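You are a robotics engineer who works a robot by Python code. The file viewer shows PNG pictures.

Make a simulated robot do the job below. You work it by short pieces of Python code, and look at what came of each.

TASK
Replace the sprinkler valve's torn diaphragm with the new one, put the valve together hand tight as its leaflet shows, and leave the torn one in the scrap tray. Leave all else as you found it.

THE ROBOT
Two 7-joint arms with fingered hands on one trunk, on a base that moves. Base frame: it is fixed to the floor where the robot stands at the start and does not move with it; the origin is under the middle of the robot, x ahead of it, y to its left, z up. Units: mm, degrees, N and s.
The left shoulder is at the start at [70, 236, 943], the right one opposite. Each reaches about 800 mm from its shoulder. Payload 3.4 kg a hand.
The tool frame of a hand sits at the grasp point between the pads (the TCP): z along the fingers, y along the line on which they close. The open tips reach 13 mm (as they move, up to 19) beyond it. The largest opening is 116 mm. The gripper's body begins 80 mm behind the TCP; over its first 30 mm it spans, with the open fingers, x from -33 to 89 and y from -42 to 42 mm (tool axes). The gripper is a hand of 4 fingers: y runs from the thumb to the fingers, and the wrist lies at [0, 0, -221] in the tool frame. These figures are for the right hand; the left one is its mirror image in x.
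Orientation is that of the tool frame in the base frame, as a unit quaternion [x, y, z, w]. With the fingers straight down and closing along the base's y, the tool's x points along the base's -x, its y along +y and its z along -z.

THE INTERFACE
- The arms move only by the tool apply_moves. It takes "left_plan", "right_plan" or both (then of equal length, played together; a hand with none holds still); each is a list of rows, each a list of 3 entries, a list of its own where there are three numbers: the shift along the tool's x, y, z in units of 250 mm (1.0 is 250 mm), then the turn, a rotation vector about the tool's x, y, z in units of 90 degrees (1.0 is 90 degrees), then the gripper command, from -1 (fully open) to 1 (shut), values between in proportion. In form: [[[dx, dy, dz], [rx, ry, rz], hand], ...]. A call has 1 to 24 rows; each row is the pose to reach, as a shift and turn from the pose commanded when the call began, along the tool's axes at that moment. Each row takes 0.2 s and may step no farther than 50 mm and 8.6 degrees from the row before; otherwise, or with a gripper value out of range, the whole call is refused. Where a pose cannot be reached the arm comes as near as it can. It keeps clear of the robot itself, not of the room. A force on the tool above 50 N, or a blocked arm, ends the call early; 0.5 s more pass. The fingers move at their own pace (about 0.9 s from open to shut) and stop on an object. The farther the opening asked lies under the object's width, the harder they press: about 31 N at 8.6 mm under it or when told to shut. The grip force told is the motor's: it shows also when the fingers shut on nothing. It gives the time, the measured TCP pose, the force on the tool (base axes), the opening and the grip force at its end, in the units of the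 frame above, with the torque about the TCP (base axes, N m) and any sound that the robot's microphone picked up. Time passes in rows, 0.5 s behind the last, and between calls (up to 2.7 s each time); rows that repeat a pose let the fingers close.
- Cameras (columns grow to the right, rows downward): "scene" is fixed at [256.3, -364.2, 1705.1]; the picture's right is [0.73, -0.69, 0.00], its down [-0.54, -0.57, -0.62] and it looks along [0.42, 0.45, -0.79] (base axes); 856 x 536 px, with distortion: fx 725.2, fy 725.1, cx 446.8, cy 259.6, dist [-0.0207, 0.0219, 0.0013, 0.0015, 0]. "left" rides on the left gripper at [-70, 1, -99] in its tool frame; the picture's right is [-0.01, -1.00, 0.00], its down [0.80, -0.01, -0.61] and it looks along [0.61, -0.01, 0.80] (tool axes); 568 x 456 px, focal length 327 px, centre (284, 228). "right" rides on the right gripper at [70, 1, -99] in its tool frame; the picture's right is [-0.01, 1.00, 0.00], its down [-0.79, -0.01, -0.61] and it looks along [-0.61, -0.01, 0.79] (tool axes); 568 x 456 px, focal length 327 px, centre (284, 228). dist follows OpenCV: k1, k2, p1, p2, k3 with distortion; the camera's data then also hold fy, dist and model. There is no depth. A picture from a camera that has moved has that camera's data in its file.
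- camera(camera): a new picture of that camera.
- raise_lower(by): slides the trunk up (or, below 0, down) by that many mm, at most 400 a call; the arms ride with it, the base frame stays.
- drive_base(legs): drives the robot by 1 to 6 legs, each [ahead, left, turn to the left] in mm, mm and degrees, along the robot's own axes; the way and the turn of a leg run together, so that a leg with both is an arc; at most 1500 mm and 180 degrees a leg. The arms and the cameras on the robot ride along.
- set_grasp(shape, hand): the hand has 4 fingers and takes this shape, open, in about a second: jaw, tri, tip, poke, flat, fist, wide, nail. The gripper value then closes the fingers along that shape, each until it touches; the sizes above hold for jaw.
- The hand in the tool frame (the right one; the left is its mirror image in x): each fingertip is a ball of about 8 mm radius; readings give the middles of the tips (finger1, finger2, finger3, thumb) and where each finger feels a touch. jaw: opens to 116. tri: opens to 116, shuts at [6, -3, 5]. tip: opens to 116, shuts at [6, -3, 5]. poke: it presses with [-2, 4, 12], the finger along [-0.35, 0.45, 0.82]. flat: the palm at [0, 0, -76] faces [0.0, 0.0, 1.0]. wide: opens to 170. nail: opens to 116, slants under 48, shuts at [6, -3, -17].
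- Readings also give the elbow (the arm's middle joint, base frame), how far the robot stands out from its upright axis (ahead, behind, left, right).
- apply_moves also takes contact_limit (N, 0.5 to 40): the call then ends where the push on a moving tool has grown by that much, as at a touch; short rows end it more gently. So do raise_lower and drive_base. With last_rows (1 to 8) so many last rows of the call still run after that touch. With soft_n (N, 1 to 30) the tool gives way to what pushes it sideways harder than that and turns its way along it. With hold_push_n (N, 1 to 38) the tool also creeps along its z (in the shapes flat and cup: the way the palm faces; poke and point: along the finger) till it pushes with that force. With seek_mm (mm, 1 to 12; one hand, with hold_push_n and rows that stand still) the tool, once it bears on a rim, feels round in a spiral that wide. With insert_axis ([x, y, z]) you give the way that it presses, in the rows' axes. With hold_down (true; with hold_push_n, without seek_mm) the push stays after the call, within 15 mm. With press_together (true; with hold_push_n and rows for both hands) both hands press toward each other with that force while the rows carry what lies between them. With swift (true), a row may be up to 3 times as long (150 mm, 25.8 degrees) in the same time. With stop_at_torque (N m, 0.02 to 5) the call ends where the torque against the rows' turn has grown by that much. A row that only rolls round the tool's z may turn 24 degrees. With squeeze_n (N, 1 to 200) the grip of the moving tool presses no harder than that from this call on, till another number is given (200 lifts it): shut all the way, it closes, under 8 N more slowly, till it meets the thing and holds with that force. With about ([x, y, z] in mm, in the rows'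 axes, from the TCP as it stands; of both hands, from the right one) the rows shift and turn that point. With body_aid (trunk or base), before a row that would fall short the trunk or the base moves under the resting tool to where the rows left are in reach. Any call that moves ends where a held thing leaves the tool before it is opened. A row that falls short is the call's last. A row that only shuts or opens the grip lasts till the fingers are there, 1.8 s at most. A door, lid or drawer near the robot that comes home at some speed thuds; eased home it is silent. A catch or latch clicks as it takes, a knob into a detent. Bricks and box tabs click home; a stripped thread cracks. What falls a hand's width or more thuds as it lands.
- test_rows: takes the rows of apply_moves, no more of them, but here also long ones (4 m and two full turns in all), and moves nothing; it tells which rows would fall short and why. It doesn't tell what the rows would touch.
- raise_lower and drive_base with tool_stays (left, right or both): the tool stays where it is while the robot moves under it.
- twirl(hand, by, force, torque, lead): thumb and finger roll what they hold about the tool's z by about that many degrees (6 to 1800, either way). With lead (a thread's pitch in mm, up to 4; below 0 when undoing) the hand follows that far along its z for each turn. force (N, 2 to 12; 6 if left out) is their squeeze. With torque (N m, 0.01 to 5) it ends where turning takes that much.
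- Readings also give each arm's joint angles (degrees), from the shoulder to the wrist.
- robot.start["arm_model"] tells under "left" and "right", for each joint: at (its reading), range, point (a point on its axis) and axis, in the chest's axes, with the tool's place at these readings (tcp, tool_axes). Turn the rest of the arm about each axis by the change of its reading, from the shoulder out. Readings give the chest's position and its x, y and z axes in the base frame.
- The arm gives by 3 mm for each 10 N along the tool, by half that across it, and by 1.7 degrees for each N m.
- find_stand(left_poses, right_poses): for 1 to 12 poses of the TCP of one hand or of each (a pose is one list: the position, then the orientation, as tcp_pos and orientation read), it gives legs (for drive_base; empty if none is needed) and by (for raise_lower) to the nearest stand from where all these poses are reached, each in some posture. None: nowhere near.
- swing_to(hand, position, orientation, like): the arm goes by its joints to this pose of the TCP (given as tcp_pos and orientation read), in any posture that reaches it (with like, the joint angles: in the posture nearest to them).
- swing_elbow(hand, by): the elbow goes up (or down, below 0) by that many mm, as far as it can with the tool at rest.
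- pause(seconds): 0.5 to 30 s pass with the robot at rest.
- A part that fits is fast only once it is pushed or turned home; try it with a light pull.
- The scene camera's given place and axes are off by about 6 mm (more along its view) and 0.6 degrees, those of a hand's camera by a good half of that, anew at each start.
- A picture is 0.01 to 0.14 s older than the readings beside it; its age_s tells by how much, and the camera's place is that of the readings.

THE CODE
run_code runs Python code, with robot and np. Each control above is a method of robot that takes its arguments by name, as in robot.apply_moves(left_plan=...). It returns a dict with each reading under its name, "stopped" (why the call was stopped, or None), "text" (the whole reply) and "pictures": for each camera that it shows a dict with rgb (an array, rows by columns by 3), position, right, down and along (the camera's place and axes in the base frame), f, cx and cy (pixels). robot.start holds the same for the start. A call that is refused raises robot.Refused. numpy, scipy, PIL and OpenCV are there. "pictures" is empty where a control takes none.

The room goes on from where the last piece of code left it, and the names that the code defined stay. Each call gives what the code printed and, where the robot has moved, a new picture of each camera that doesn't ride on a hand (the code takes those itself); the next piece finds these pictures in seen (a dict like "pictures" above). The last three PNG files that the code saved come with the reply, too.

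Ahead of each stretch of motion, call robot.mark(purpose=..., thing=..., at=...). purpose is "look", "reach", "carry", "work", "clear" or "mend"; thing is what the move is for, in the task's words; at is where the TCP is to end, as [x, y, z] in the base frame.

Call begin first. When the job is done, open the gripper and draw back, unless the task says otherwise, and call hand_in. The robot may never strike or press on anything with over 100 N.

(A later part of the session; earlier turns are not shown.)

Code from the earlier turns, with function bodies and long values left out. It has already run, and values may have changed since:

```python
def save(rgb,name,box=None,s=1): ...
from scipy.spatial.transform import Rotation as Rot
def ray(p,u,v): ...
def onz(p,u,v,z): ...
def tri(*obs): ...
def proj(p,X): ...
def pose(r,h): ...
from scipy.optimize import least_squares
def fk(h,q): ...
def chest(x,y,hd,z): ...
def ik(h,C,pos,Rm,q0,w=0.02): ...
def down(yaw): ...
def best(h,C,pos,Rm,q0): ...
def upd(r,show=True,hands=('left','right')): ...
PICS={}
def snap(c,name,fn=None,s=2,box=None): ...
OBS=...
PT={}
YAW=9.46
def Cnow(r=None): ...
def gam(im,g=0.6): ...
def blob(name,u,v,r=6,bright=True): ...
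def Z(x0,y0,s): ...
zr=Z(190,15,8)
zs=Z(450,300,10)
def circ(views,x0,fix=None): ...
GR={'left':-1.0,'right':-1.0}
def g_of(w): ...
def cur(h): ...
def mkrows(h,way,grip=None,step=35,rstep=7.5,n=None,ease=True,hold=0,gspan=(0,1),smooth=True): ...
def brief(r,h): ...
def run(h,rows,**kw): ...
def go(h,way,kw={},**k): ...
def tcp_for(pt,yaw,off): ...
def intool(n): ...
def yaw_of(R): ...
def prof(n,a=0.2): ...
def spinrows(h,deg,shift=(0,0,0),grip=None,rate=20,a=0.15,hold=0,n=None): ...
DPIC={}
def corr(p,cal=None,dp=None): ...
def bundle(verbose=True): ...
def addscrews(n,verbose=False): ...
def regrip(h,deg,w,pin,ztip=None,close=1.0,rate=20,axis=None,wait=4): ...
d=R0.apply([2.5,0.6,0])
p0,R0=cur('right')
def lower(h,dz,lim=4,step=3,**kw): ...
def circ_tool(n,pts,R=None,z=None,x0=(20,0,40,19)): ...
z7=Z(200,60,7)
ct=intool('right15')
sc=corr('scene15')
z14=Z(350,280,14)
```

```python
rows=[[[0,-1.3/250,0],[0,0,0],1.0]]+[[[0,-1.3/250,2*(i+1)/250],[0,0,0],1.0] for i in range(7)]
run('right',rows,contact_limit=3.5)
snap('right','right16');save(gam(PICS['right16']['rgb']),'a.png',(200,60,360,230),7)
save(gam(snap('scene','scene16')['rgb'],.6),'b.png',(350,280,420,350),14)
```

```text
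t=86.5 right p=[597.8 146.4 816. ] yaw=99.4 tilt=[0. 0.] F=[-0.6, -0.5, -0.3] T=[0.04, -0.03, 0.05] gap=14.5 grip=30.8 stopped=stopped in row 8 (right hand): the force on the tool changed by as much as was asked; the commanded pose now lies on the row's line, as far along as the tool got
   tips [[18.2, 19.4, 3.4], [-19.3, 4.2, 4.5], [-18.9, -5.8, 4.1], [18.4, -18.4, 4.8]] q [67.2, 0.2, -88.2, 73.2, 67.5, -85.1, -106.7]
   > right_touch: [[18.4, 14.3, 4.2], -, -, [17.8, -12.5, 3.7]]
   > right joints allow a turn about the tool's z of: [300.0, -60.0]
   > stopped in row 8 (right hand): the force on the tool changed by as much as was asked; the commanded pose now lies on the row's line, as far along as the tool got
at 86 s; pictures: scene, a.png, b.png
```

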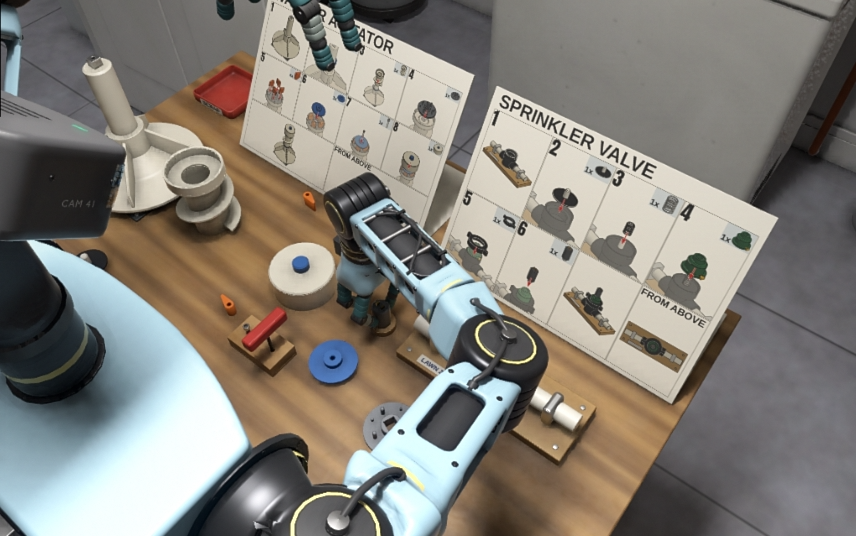

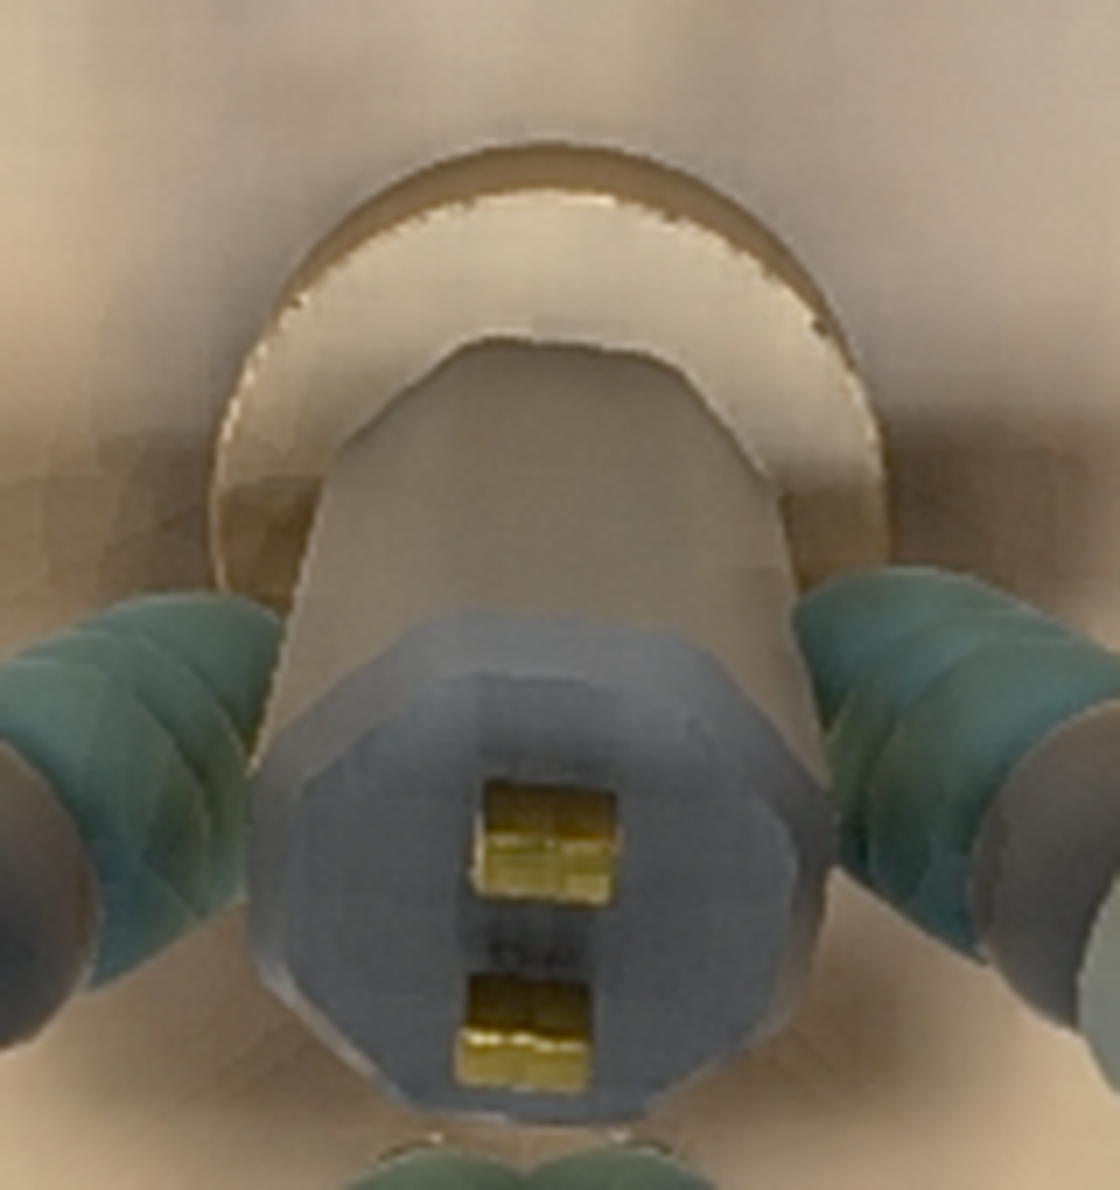

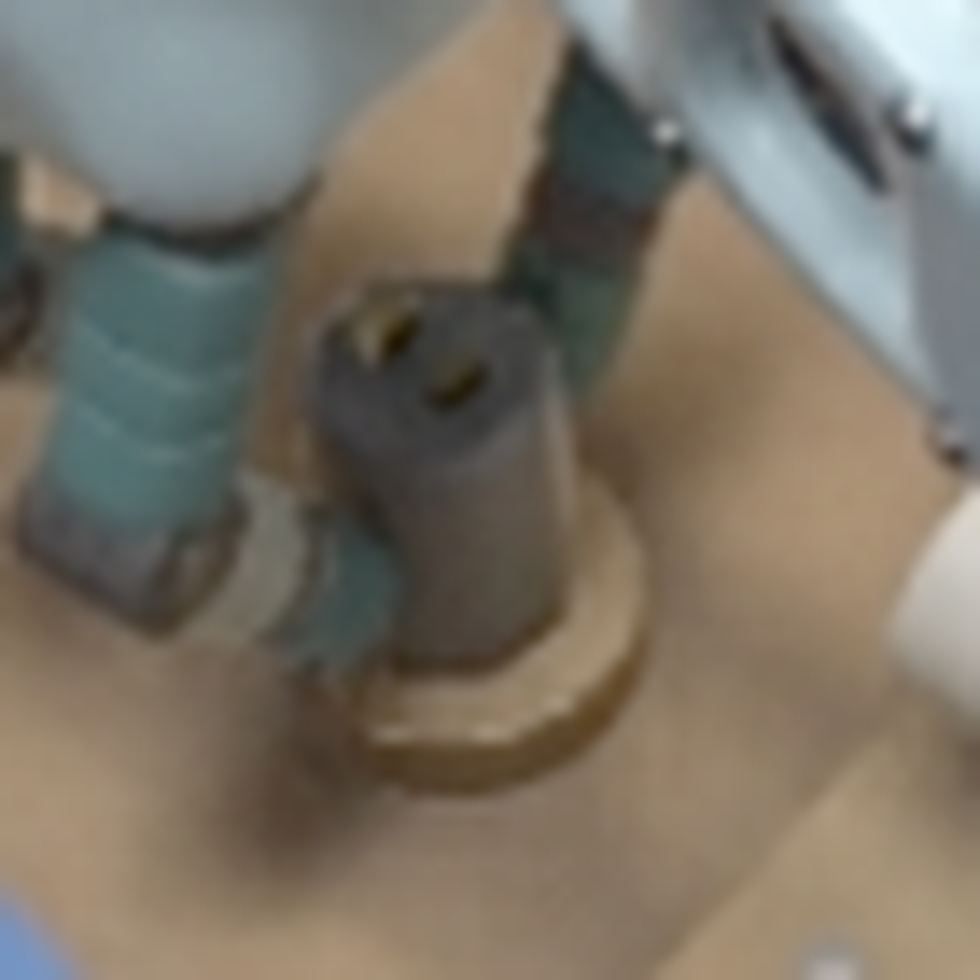

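```python
SOL_PARK=cur('right')
def yawrows(h,way,grip=None,step=30,rstep=7.5,n=None,hold=0,gspan=(0,1),a=0.22,k=14):
    """way: list of (pos, dyaw): dyaw = turn since the call's start, anticlockwise from above, unwrapped. Levels the tool on the way."""
    p0,R0=cur(h);y0=yaw_of(R0);lev=(R0.inv()*down(y0)).as_rotvec()
    Q=np.array([np.r_[p0,0]]+[np.r_[p,y] for p,y in way],float);D=[]
    for i in range(len(Q)-1):
        d=Q[i+1]-Q[i];L=max(np.linalg.norm(d[:3])/step,abs(d[3])/rstep,1e-3);m=max(2,int(L*20))
        D+=[Q[i]+d*t for t in np.arange(m)/m]
    D=np.array(D+[Q[-1]]);N=len(D);L=(N-1)/20
    if len(way)>1:
        k=min(k,N//3);ext=np.r_[2*D[0]-D[k:0:-1],D,2*D[-1]-D[-2:-k-2:-1]]
        D=np.stack([np.convolve(ext[:,j],np.ones(2*k+1)/(2*k+1),'valid') for j in range(4)],1)
    n=n or int(np.clip(np.ceil(L/(1-a)),2,24-hold));g0=GR[h];g1=g0 if grip is None else grip;rows=[]
    for i,t in enumerate(prof(n,a)):
        x=np.array([np.interp(t*(N-1),np.arange(N),D[:,j]) for j in range(4)])
        ang=-np.radians(x[3]);rv=(Rot.from_rotvec(lev*t)*Rot.from_rotvec([0,0,ang])).as_rotvec()
        if abs(ang)>2.5:
            nn=np.linalg.norm(rv);c=[rv*(1+2*np.pi*j/nn) for j in(-1,0,1)] if nn>1e-6 else [rv]
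            rv=min(c,key=lambda v:abs(v[2]-ang))
        gg=g0+(g1-g0)*np.clip(((i+1)/n-gspan[0])/(gspan[1]-gspan[0]),0,1)
        rows.append([(R0.inv().apply(x[:3]-p0)/250).tolist(),(np.degrees(rv)/90).tolist(),float(gg)])
    return rows+[rows[-1]]*hold
def yaw(h): return yaw_of(cur(h)[1])
robot.mark(purpose='clear',thing='solenoid',at=(SOL_PARK[0]+[0,0,50]).tolist())
r=upd(robot.set_grasp(shape='jaw',hand='right'),False);GR['right']=-1.0;brief(r,'right')
p0,_=cur('right');V=np.array([650.6,-55.6])
robot.mark(purpose='reach',thing='valve ring',at=[*V,860])
dy=(YAW-180)-yaw('right')
rows=yawrows('right',[(p0+[0,0,70],0),([615,90,945],dy*0.25),([*V,945],dy*0.9),([*V,925],dy)],step=35,rstep=17)
run('right',rows,swift=True)
snap('right','right17','r.png')
```

```text
t=87.4 right p=[597.7 146.7 815.5] yaw=99.4 tilt=[0. 0.] F=[-0.4, 0.9, -0.2] T=[-0.01, -0.01, -0.03] gap=114.9 grip=0.1 stopped=None
   tips [[19.0, 60.0, 6.2], [-19.5, 56.3, 8.5], [-19.3, -57.3, 6.9], [17.3, -64.0, 5.9]] q [67.2, 0.1, -88.2, 73.1, 67.5, -85.0, -106.7]
t=93.2 right p=[649.2 -55.2 925.3] yaw=-170.6 tilt=[-0.1 -0.2] F=[-0.1, 0.8, -0.4] T=[0.0, -0.04, -0.02] gap=115.7 grip=0.1 stopped=None
   tips [[19.0, 66.2, 5.2], [-19.1, 66.1, 5.0], [-18.8, -66.2, 5.3], [18.2, -65.3, 5.0]] q [64.1, 37.3, -65.5, 104.8, 71.8, -102.6, 150.8]
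   > right joints allow a turn about the tool's z of: [20.0, -320.0]
at 93 s; pictures: scene, r.png
```

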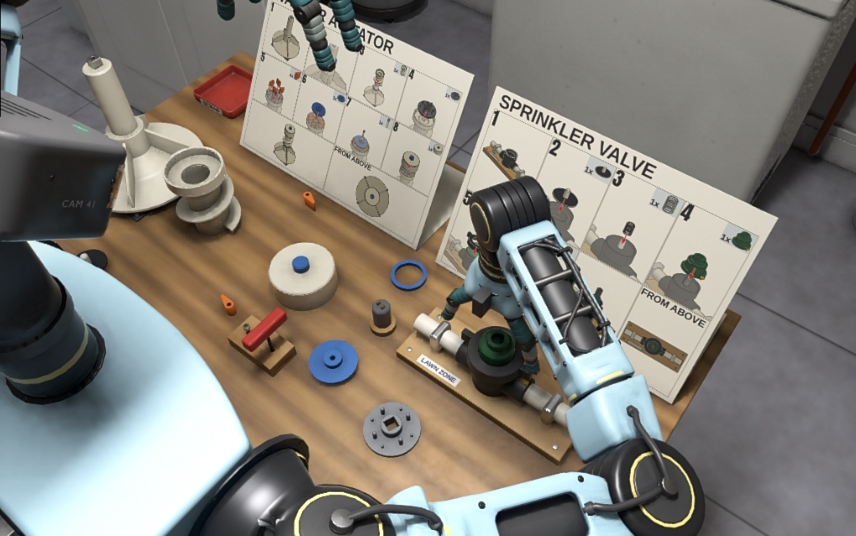

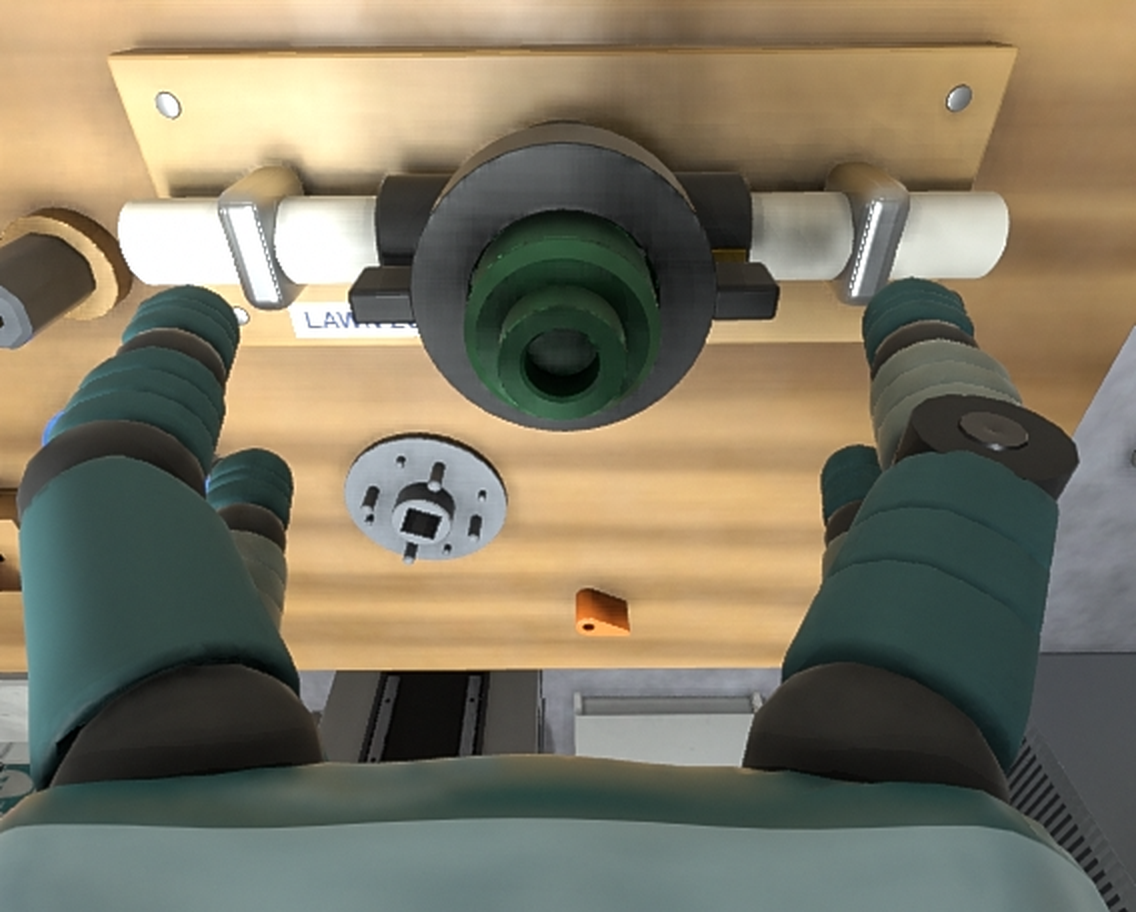

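```python
addscrews('right17',True);OBS['dog1'].append(('right17',294.3,313.3));bundle(False);print(DPIC['right17'])
save(gam(PICS['right17']['rgb'],.5),'a.png',(170,50,400,225),6)
save(gam(snap('scene','scene17')['rgb'],.5),'b.png',(450,310,550,410),10)
save(gam(PICS['right0']['rgb'],.45),'c.png',(335,245,425,340),10)
```

```text
right17 scC (np.float64(479.35), np.float64(49.42)) (np.float64(477.7080771272688), np.float64(47.78949051834252))
right17 scD (np.float64(83.91), np.float64(52.57)) (np.float64(83.6010305928854), np.float64(51.03235563820104))
{'scene': [4.84, 3.74, -4.2, -0.34, 0.18, 0.06], 'left': [3.71, -0.26, -1.5, 0.23, -0.0, 0.1], 'right': [2.5, -1.0, -1.01, 0.3, 0.15, -0.05]}
centre [650.  -55.2 791.3]
[ 0.2  0.3 -1.1  0.1 -0.1 -0. ]
at 93 s; pictures: a.png, b.png, c.png
```

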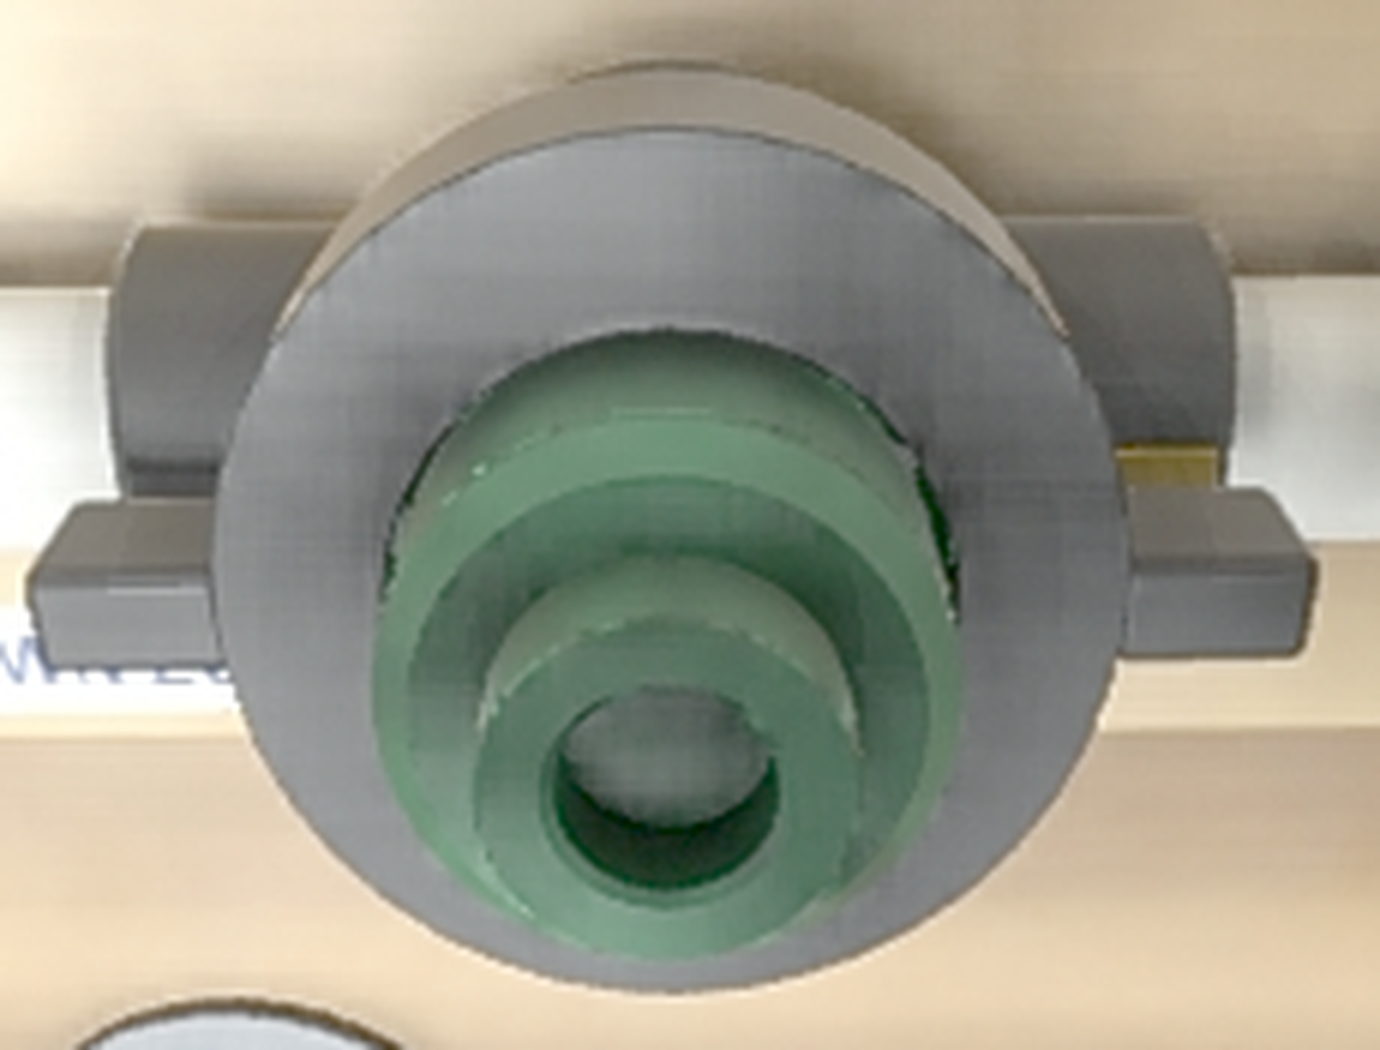

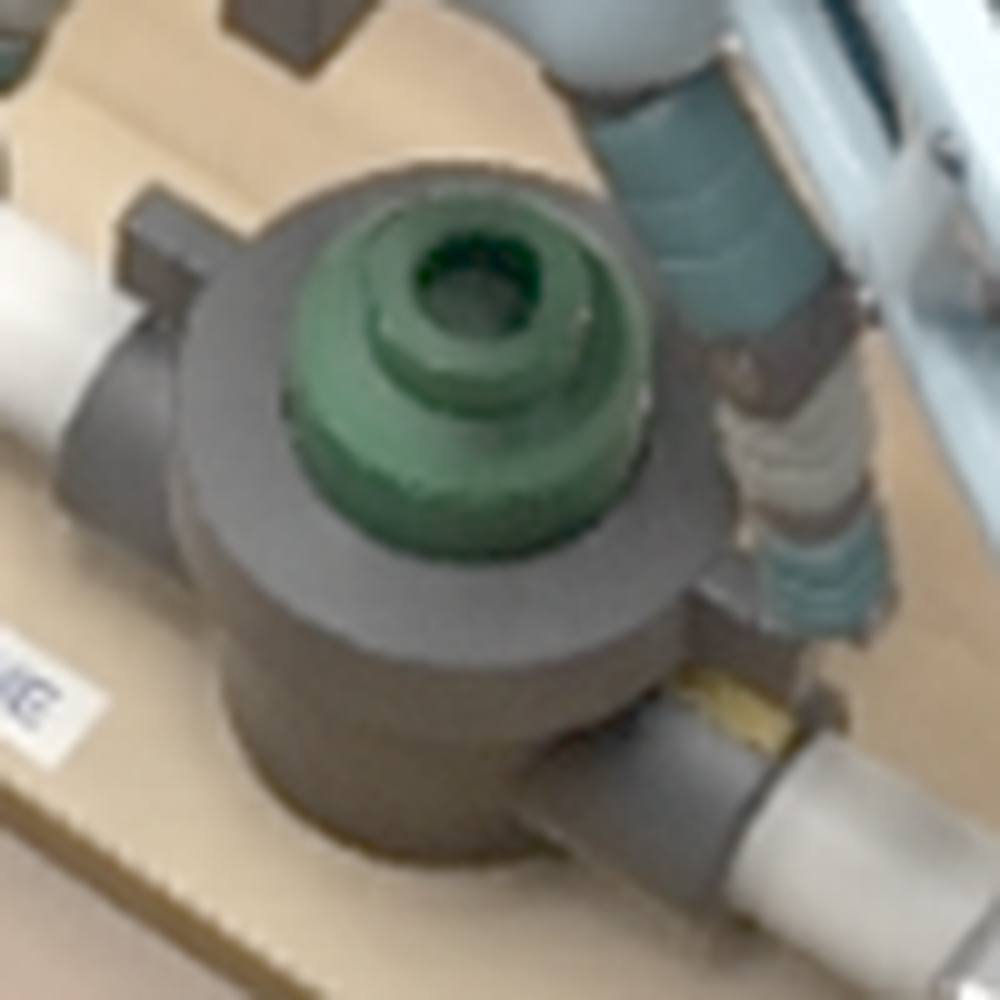

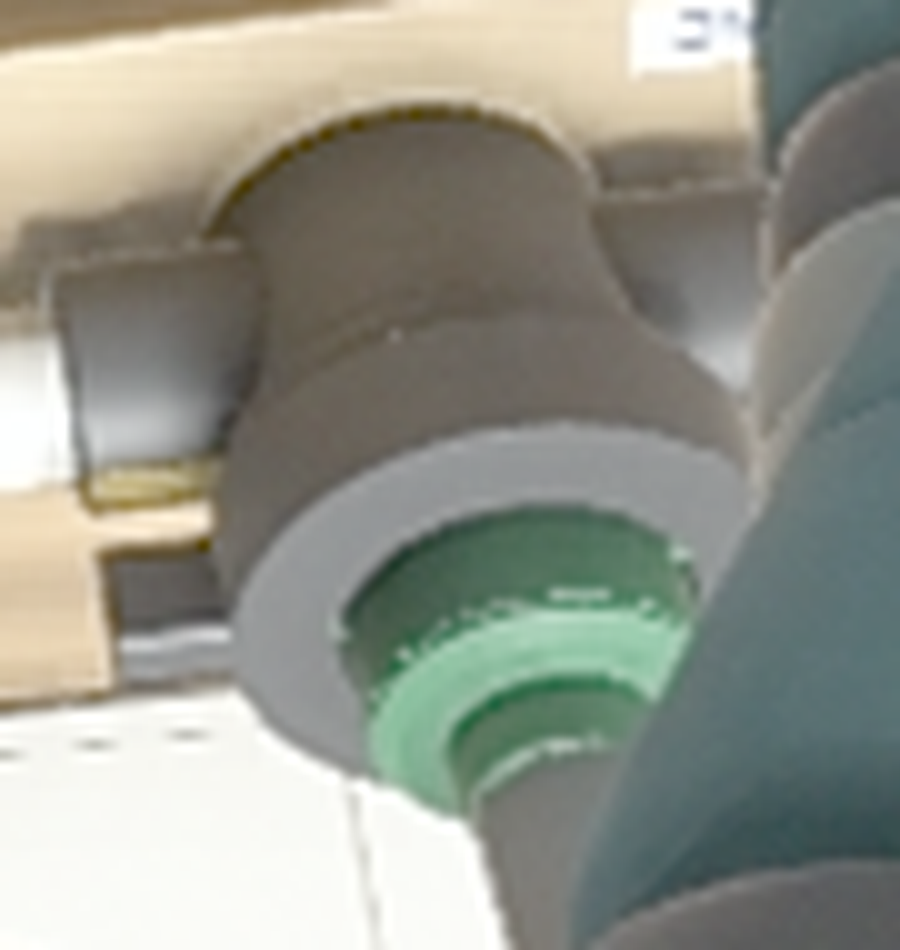

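```python
z6=Z(170,50,6);zs2=Z(450,310,10);z0_=Z(335,245,10)
RT={'right17':z6([(670,128),(440,185),(280,335),(213,550),(280,790),(480,955),(680,993),(900,940),(1080,760),(1128,550),(1065,335),(900,183)]),'right2':zr([(660,118),(400,212),(248,520),(330,805),(480,935),(800,968),(1000,810),(1074,520),(920,212)]),'scene2':zs([(182,520),(250,680),(470,765),(680,695),(760,530),(680,350),(280,320)]),'right0':z0_([(570,423),(350,490),(230,640),(290,750)])}
x,e=circ(RT,[652,-53,870,38]);print('ring top',x,e);Vc=x[:2]
print('boss top',circ({'right17':z6([(665,620),(520,675),(475,790),(540,920),(670,962),(800,910),(860,790),(810,670)]),'scene17':zs2([(370,300),(475,375),(585,300)])},[650,-55,893,14],fix=Vc))
print('port',circ({'right17':z6([(660,683),(540,795),(670,910),(785,790)]),'scene17':zs2([(413,285),(478,343),(543,285),(478,225)])},[650,-55,893,14],fix=Vc))
print('shoulder',circ({'right17':z6([(665,475),(480,545),(405,700),(450,840),(850,540),(930,700),(890,840)]),'right2':zr([(655,398),(480,470),(424,610),(800,452),(882,610),(840,755)])},[650,-55,884,20],fix=Vc))
print('dome side top',circ({'right17':z6([(665,412),(480,470),(375,690),(910,500),(962,690)]),'right0':z0_([(580,595),(405,655)])},[650,-55,884,20],fix=Vc))
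def zof(n,pts,R,c):
    return least_squares(lambda z:[np.linalg.norm(onz(corr(n),u,v,z[0])[:2]-c)-R for u,v in pts],[850.]).x
print('ring bottom',zof('right0',z0_([(520,310),(395,335),(260,400)]),x[3],Vc),zof('scene17',zs2([(470,740),(330,700)]),x[3],Vc))
c=corr('right17');print('tool',c['R'].inv().apply(x[:3]-c['tcp']))
```

```text
ring top [650.1 -55.3 865.5  39. ] 0.34
boss top (array([650.1, -55.3, 896.4,  14.2]), np.float64(0.55))
port (array([650.1, -55.3, 896.6,   9.2]), np.float64(0.82))
shoulder (array([650.1, -55.3, 885.3,  20.3]), np.float64(0.65))
dome side top (array([650.1, -55.3, 880.7,  23.5]), np.float64(0.82))
ring bottom [844.1] [846.4]
tool [ 0.6  0.3 58.7]
at 93 s; pictures: none, as the robot has not moved
```

```python
V=np.array([650.3,-55.4])
p0,R0=cur('right')
rows=yawrows('right',[([V[0]-0.4,V[1],861],0)],grip=g_of(96),step=18)
rows+=[[rows[-1][0],rows[-1][1],1.0]]*5
run('right',rows)
snap('right','right18','r.png')
```

```text
t=97.0 right p=[649.9 -54.6 860.5] yaw=-170.4 tilt=[0.1 0.1] F=[1.1, 0.4, -0.1] T=[-0.05, -0.02, 0.06] gap=60.4 grip=31.7 stopped=None
   tips [[18.5, 40.8, 4.5], [-19.5, 41.4, 5.1], [-19.1, -37.0, 4.8], [19.0, -36.5, 3.3]] q [58.0, 37.1, -69.0, 102.0, 65.3, -95.2, 148.6]
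   > left_mean force: [0.29, -0.22, 0.07]
   > right_mean force: [-0.28, -0.14, 0.1]
   > right_touch: [[16.5, 37.5, 5.2], [-17.0, 37.2, 4.6], [-17.1, -33.3, 5.5], [17.3, -32.7, 3.7]]
   > right joints allow a turn about the tool's z of: [40.0, -320.0]
at 97 s; pictures: scene, r.png
```

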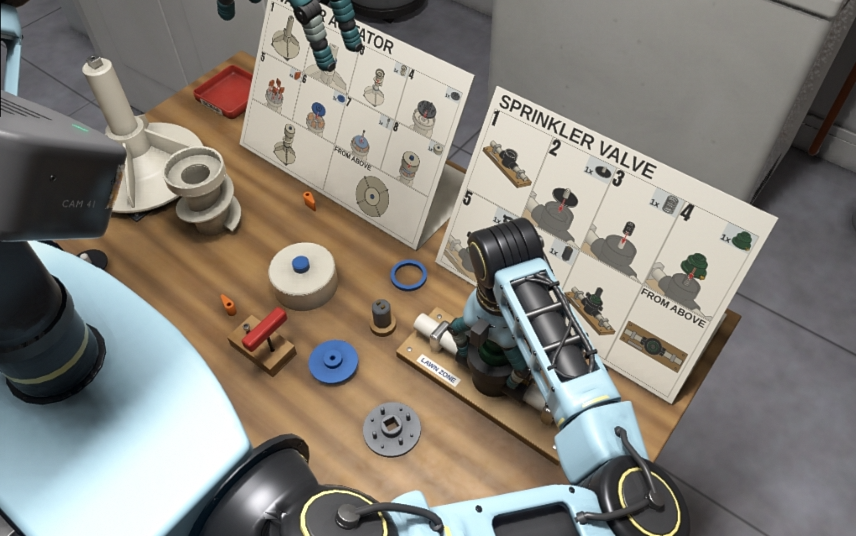

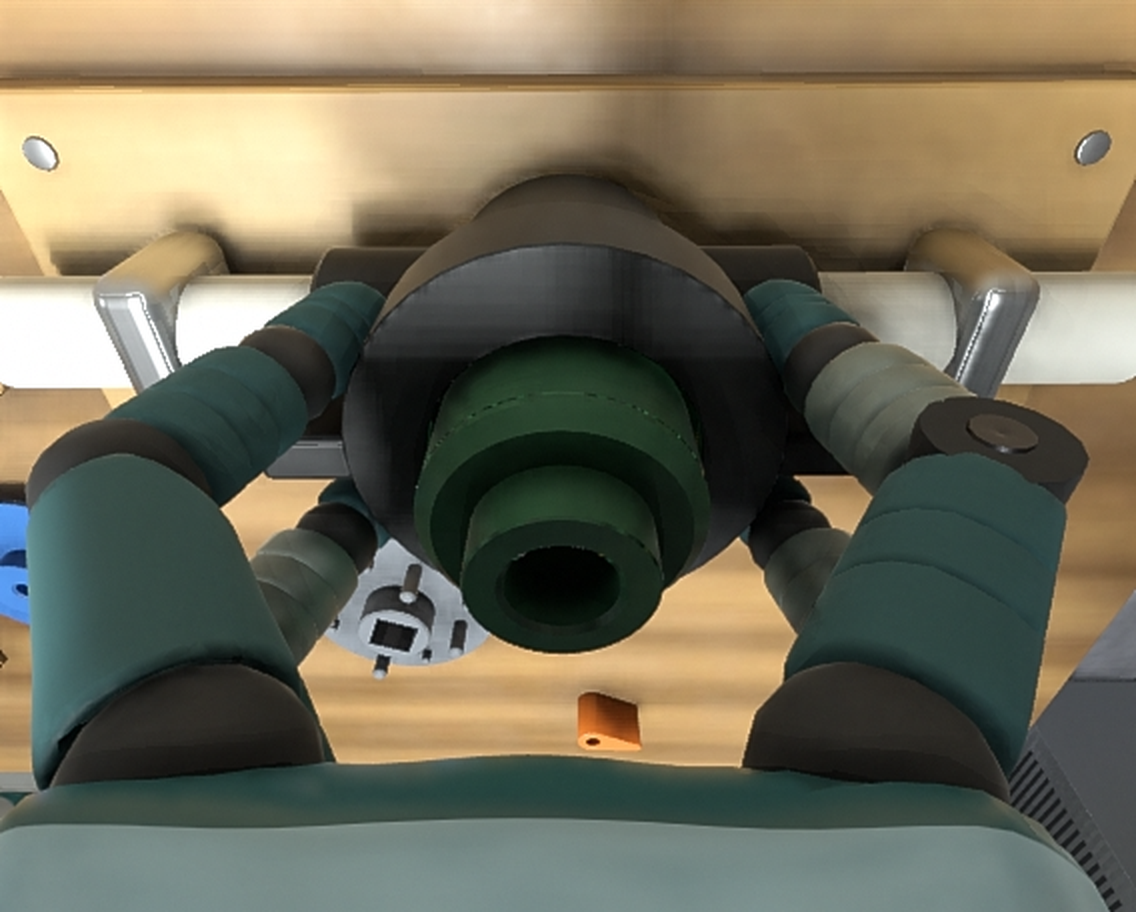

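```python
robot.mark(purpose='work',thing='valve ring',at=cur('right')[0].tolist())
AB=[0,2.1,4]
run('right',spinrows('right',-5,n=3,hold=2),about=AB)
snap('right','right19','r.png')
```

```text
t=98.1 right p=[649.7 -54.6 860.5] yaw=-165.7 tilt=[0. 0.] F=[0.9, -0.2, 0.4] T=[-0.05, -0.04, -0.14] gap=60.2 grip=31.4 stopped=None
   tips [[18.5, 40.8, 4.5], [-19.5, 41.4, 5.1], [-19.1, -37.0, 4.8], [19.0, -36.5, 3.3]] q [58.3, 37.1, -69.3, 101.9, 65.7, -95.1, 143.9]
   > left_mean force: [-0.09, -0.02, 0.3]
   > right_mean force: [-0.01, -0.2, 0.15]
   > right_touch: [[17.5, 37.3, 5.0], [-17.0, 36.8, 4.9], [-16.8, -33.8, 4.4], [16.6, -32.0, 4.4]]
   > right joints allow a turn about the tool's z of: [30.0, -320.0]
at 98 s; pictures: scene, r.png
```

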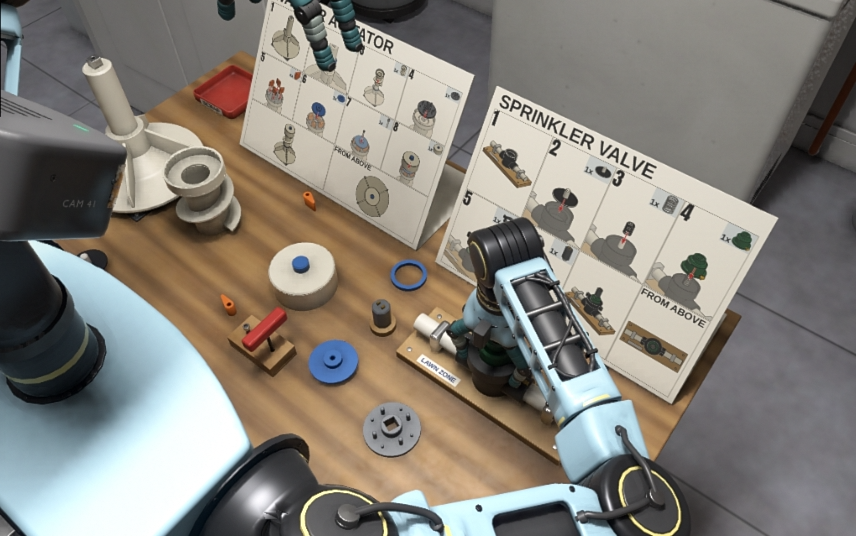

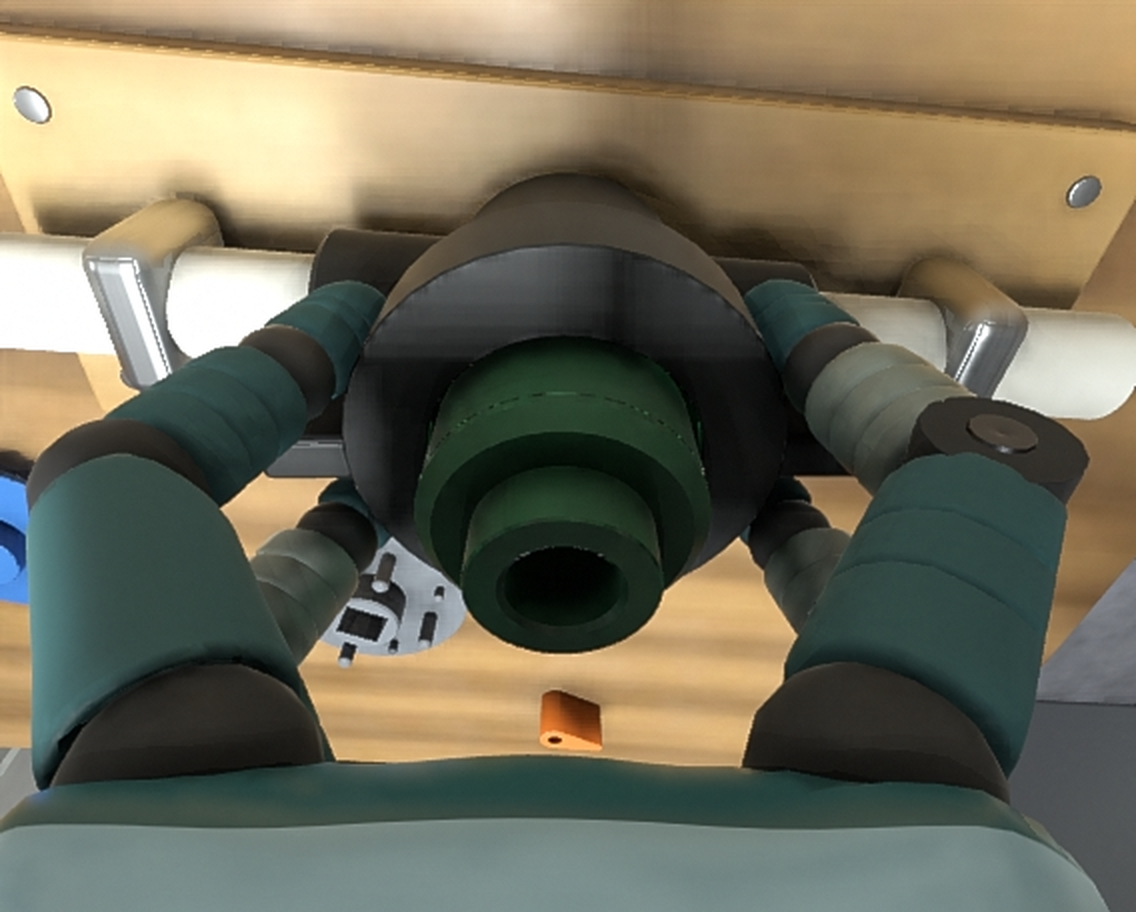

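```python
RT_=5
for i,a in enumerate((132,133)):
    z0=cur('right')[0][2]
    r=run('right',spinrows('right',-a,rate=8.3,a=0.1),about=AB,hold_push_n=3,insert_axis=[0,0,-1]);RT_+=a
    if cur('right')[0][2]-z0>5 or r['stopped']: break
print(RT_)
snap('right','right20','r.png')
```

```text
t=102.3 right p=[648.7 -58.7 861.7] yaw=-33.7 tilt=[-0.1  0.1] F=[-1.3, -2.0, -3.4] T=[0.01, -0.02, -0.09] gap=60.5 grip=30.9 stopped=None
   tips [[18.5, 40.8, 4.5], [-19.5, 41.4, 5.1], [-19.1, -37.0, 4.8], [19.0, -36.5, 3.3]] q [65.6, 39.6, -78.0, 102.4, 71.1, -90.0, 13.6]
   > right_touch: [[17.1, 36.6, 4.8], [-16.2, 36.5, 4.5], [-17.9, -32.5, 5.6], [17.1, -33.3, 3.7]]
   > right joints allow a turn about the tool's z of: [170.0, -180.0]
t=106.5 right p=[652.5 -56.6 862.5] yaw=99.5 tilt=[-0.1  0.2] F=[-0.1, 0.3, -4.6] T=[-0.04, -0.02, -0.07] gap=60.1 grip=31.2 stopped=None
   tips [[18.5, 40.8, 4.5], [-19.5, 41.4, 5.1], [-19.1, -37.0, 4.8], [19.0, -36.5, 3.3]] q [71.4, 39.8, -84.6, 101.7, 74.7, -86.3, -118.6]
   > right_touch: [[17.6, 37.6, 5.9], [-15.9, 36.7, 4.8], [-16.6, -32.8, 5.2], [17.1, -33.2, 4.1]]
   > right joints allow a turn about the tool's z of: [310.0, -50.0]
270
at 107 s; pictures: scene, r.png
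```

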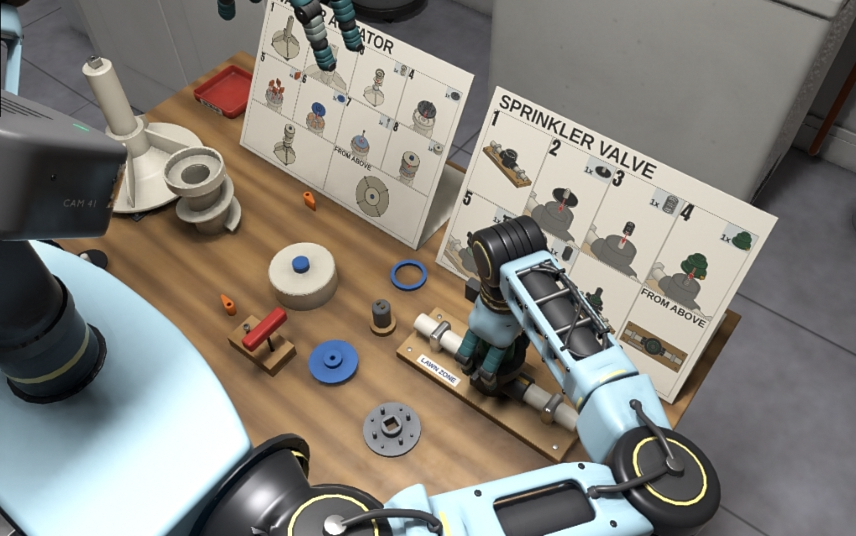

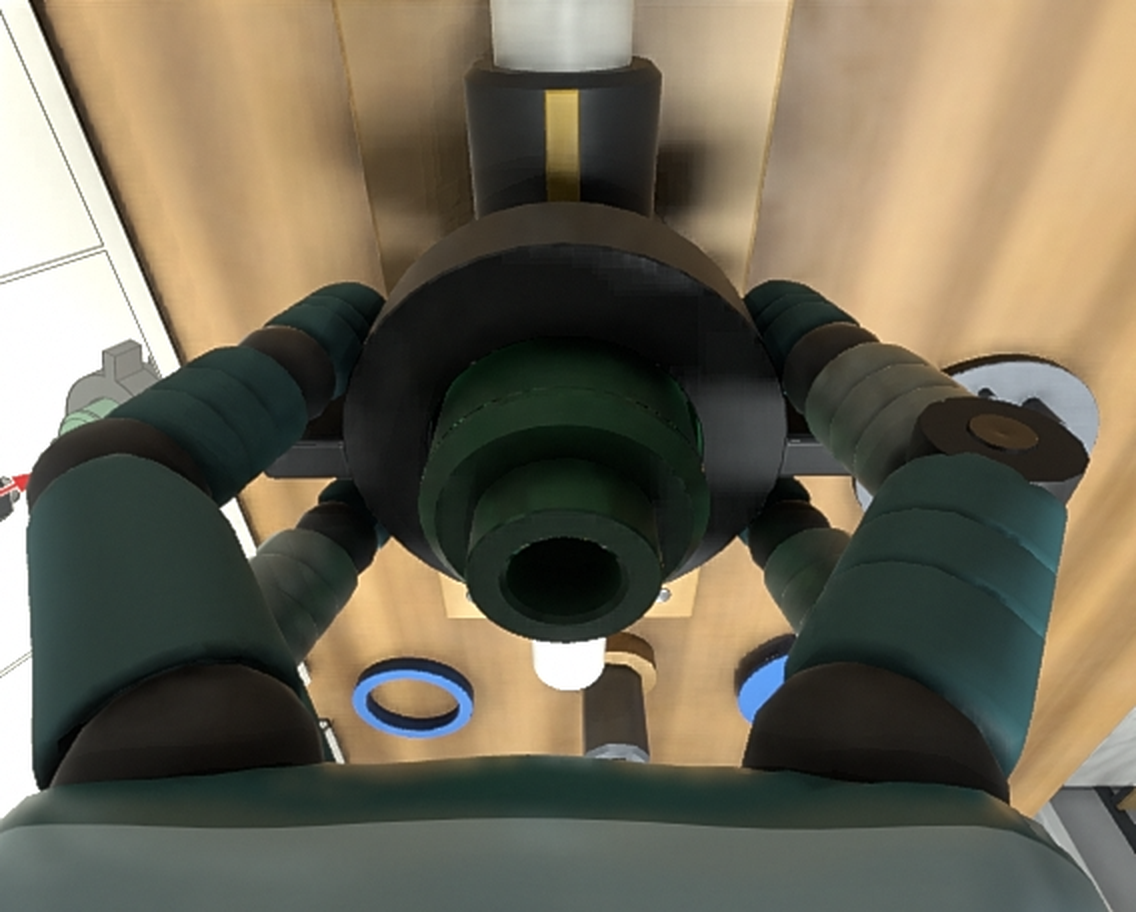

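```python
V=np.array([650.2,-56.7])
def regrip(h,deg,w,pin,ztip=None,close=1.0,rate=20,axis=None,wait=4,pre=1):
    p0,R0=cur(h);c=p0+R0.apply(pin)
    sh=np.zeros(3) if axis is None else np.r_[axis,c[2] if ztip is None else ztip]-c
    GR[h]=g_of(w)
    rows=[[[0,0,0],[0,0,0],g_of(w)]]*pre+spinrows(h,deg,sh,rate=rate)
    rows+=[[rows[-1][0],rows[-1][1],close]]*wait
    return run(h,rows,about=list(map(float,pin)),swift=True)
def touch(r,h):
    import re
    for ln in r['text'].split('\n'):
        if ln.startswith(h+'_touch'):
            return [np.array(eval(m)) if m!='-' else None for m in re.findall(r'\[-?\d[^\[\]]*\]|(?<=[\[ ])-(?=[,\]])',ln)]
def centre4(r,h):
    t=touch(r,h)
    if t and all(x is not None for x in t): return [0.,float(np.mean([x[1] for x in t])),4.]
r=regrip('right',270,116,[0,0,0],axis=V,pre=2,wait=5)
AB=centre4(r,'right');print(AB)
snap('right','right21','r.png')
```

```text
t=114.5 right p=[649.9 -56.3 863.6] yaw=-170.5 tilt=[0.1 0.2] F=[-0.1, 0.7, -0.9] T=[-0.1, 0.07, 0.11] gap=60.8 grip=31.6 stopped=None
   tips [[19.0, 40.0, 3.8], [-18.6, 40.3, 3.9], [-19.5, -37.5, 3.8], [19.4, -37.7, 3.8]] q [50.2, 34.4, -59.2, 102.3, 59.3, -100.9, 145.5]
   > left_mean force: [0.01, -0.16, 0.08]
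   > right_mean force: [0.31, 0.3, -0.07]
   > right_touch: [[16.9, 36.1, 4.7], [-17.1, 36.1, 4.1], [-16.6, -33.8, 4.9], [18.4, -33.9, 3.5]]
   > right joints allow a turn about the tool's z of: [40.0, -320.0]
[0.0, 1.1250000000000018, 4.0]
at 115 s; pictures: scene, r.png
```

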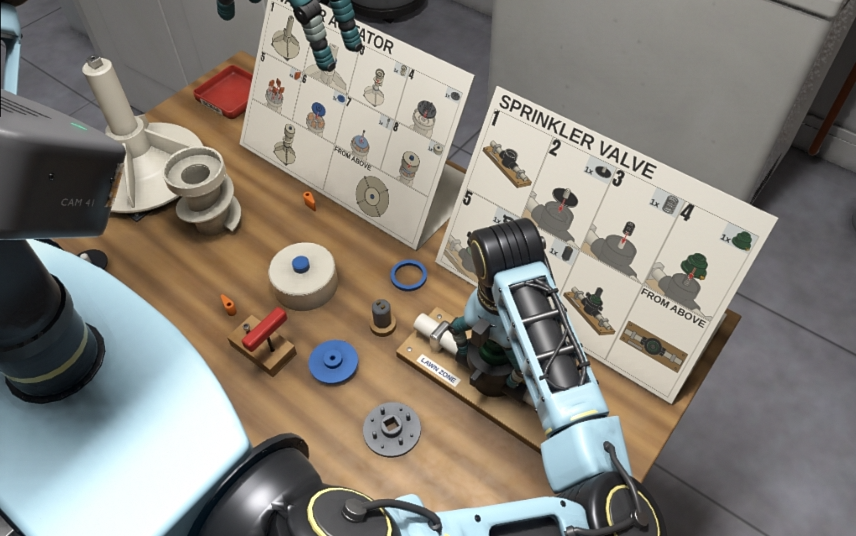

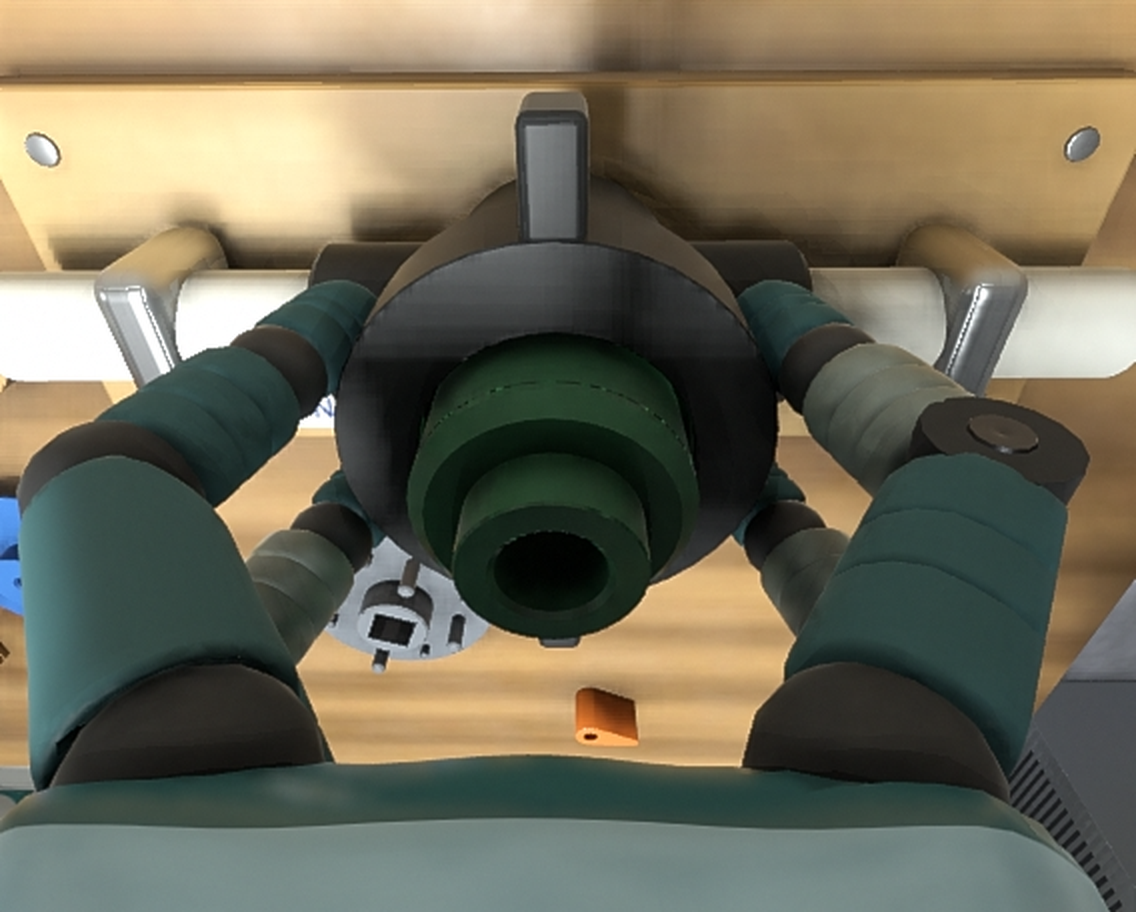

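```python
AB=[0,0.8,4]
for i,a in enumerate((135,135)):
    z0=cur('right')[0][2]
    r=run('right',spinrows('right',-a,rate=8.3,a=0.1),about=AB,hold_push_n=3.5,insert_axis=[0,0,-1]);RT_+=a
    if cur('right')[0][2]-z0>3.5 or r['stopped']: break
print(RT_)
snap('right','right22','r.png')
```

```text
t=119.0 right p=[650.4 -58.3 864.6] yaw=-35.9 tilt=[-0.1 -0.1] F=[1.5, 0.4, -3.0] T=[-0.04, -0.03, -0.12] gap=60.9 grip=31.2 stopped=None
   tips [[19.0, 40.0, 3.8], [-18.6, 40.3, 3.9], [-19.5, -37.5, 3.8], [19.9, -38.2, 4.8]] q [60.3, 38.4, -71.4, 102.5, 67.4, -93.9, 14.5]
   > right_touch: [[17.5, 36.2, 3.8], [-16.7, 35.9, 4.2], [-17.9, -33.3, 5.0], [18.2, -34.0, 4.0]]
   > right joints allow a turn about the tool's z of: [170.0, -190.0]
t=123.3 right p=[650.7 -56.8 865.7] yaw=99.2 tilt=[-0.   0.2] F=[0.7, 1.3, -6.7] T=[-0.01, -0.06, -0.08] gap=61.1 grip=31.1 stopped=None
   tips [[19.0, 40.0, 3.8], [-18.6, 40.3, 3.9], [-19.5, -37.5, 3.8], [19.2, -37.9, 3.9]] q [68.1, 39.6, -80.3, 102.2, 72.6, -88.9, -118.8]
   > right_touch: [[16.8, 36.1, 4.1], [-16.9, 35.7, 3.7], [-16.8, -33.5, 4.3], [17.9, -33.9, 3.8]]
   > right joints allow a turn about the tool's z of: [310.0, -50.0]
540
at 123 s; pictures: scene, r.png
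```

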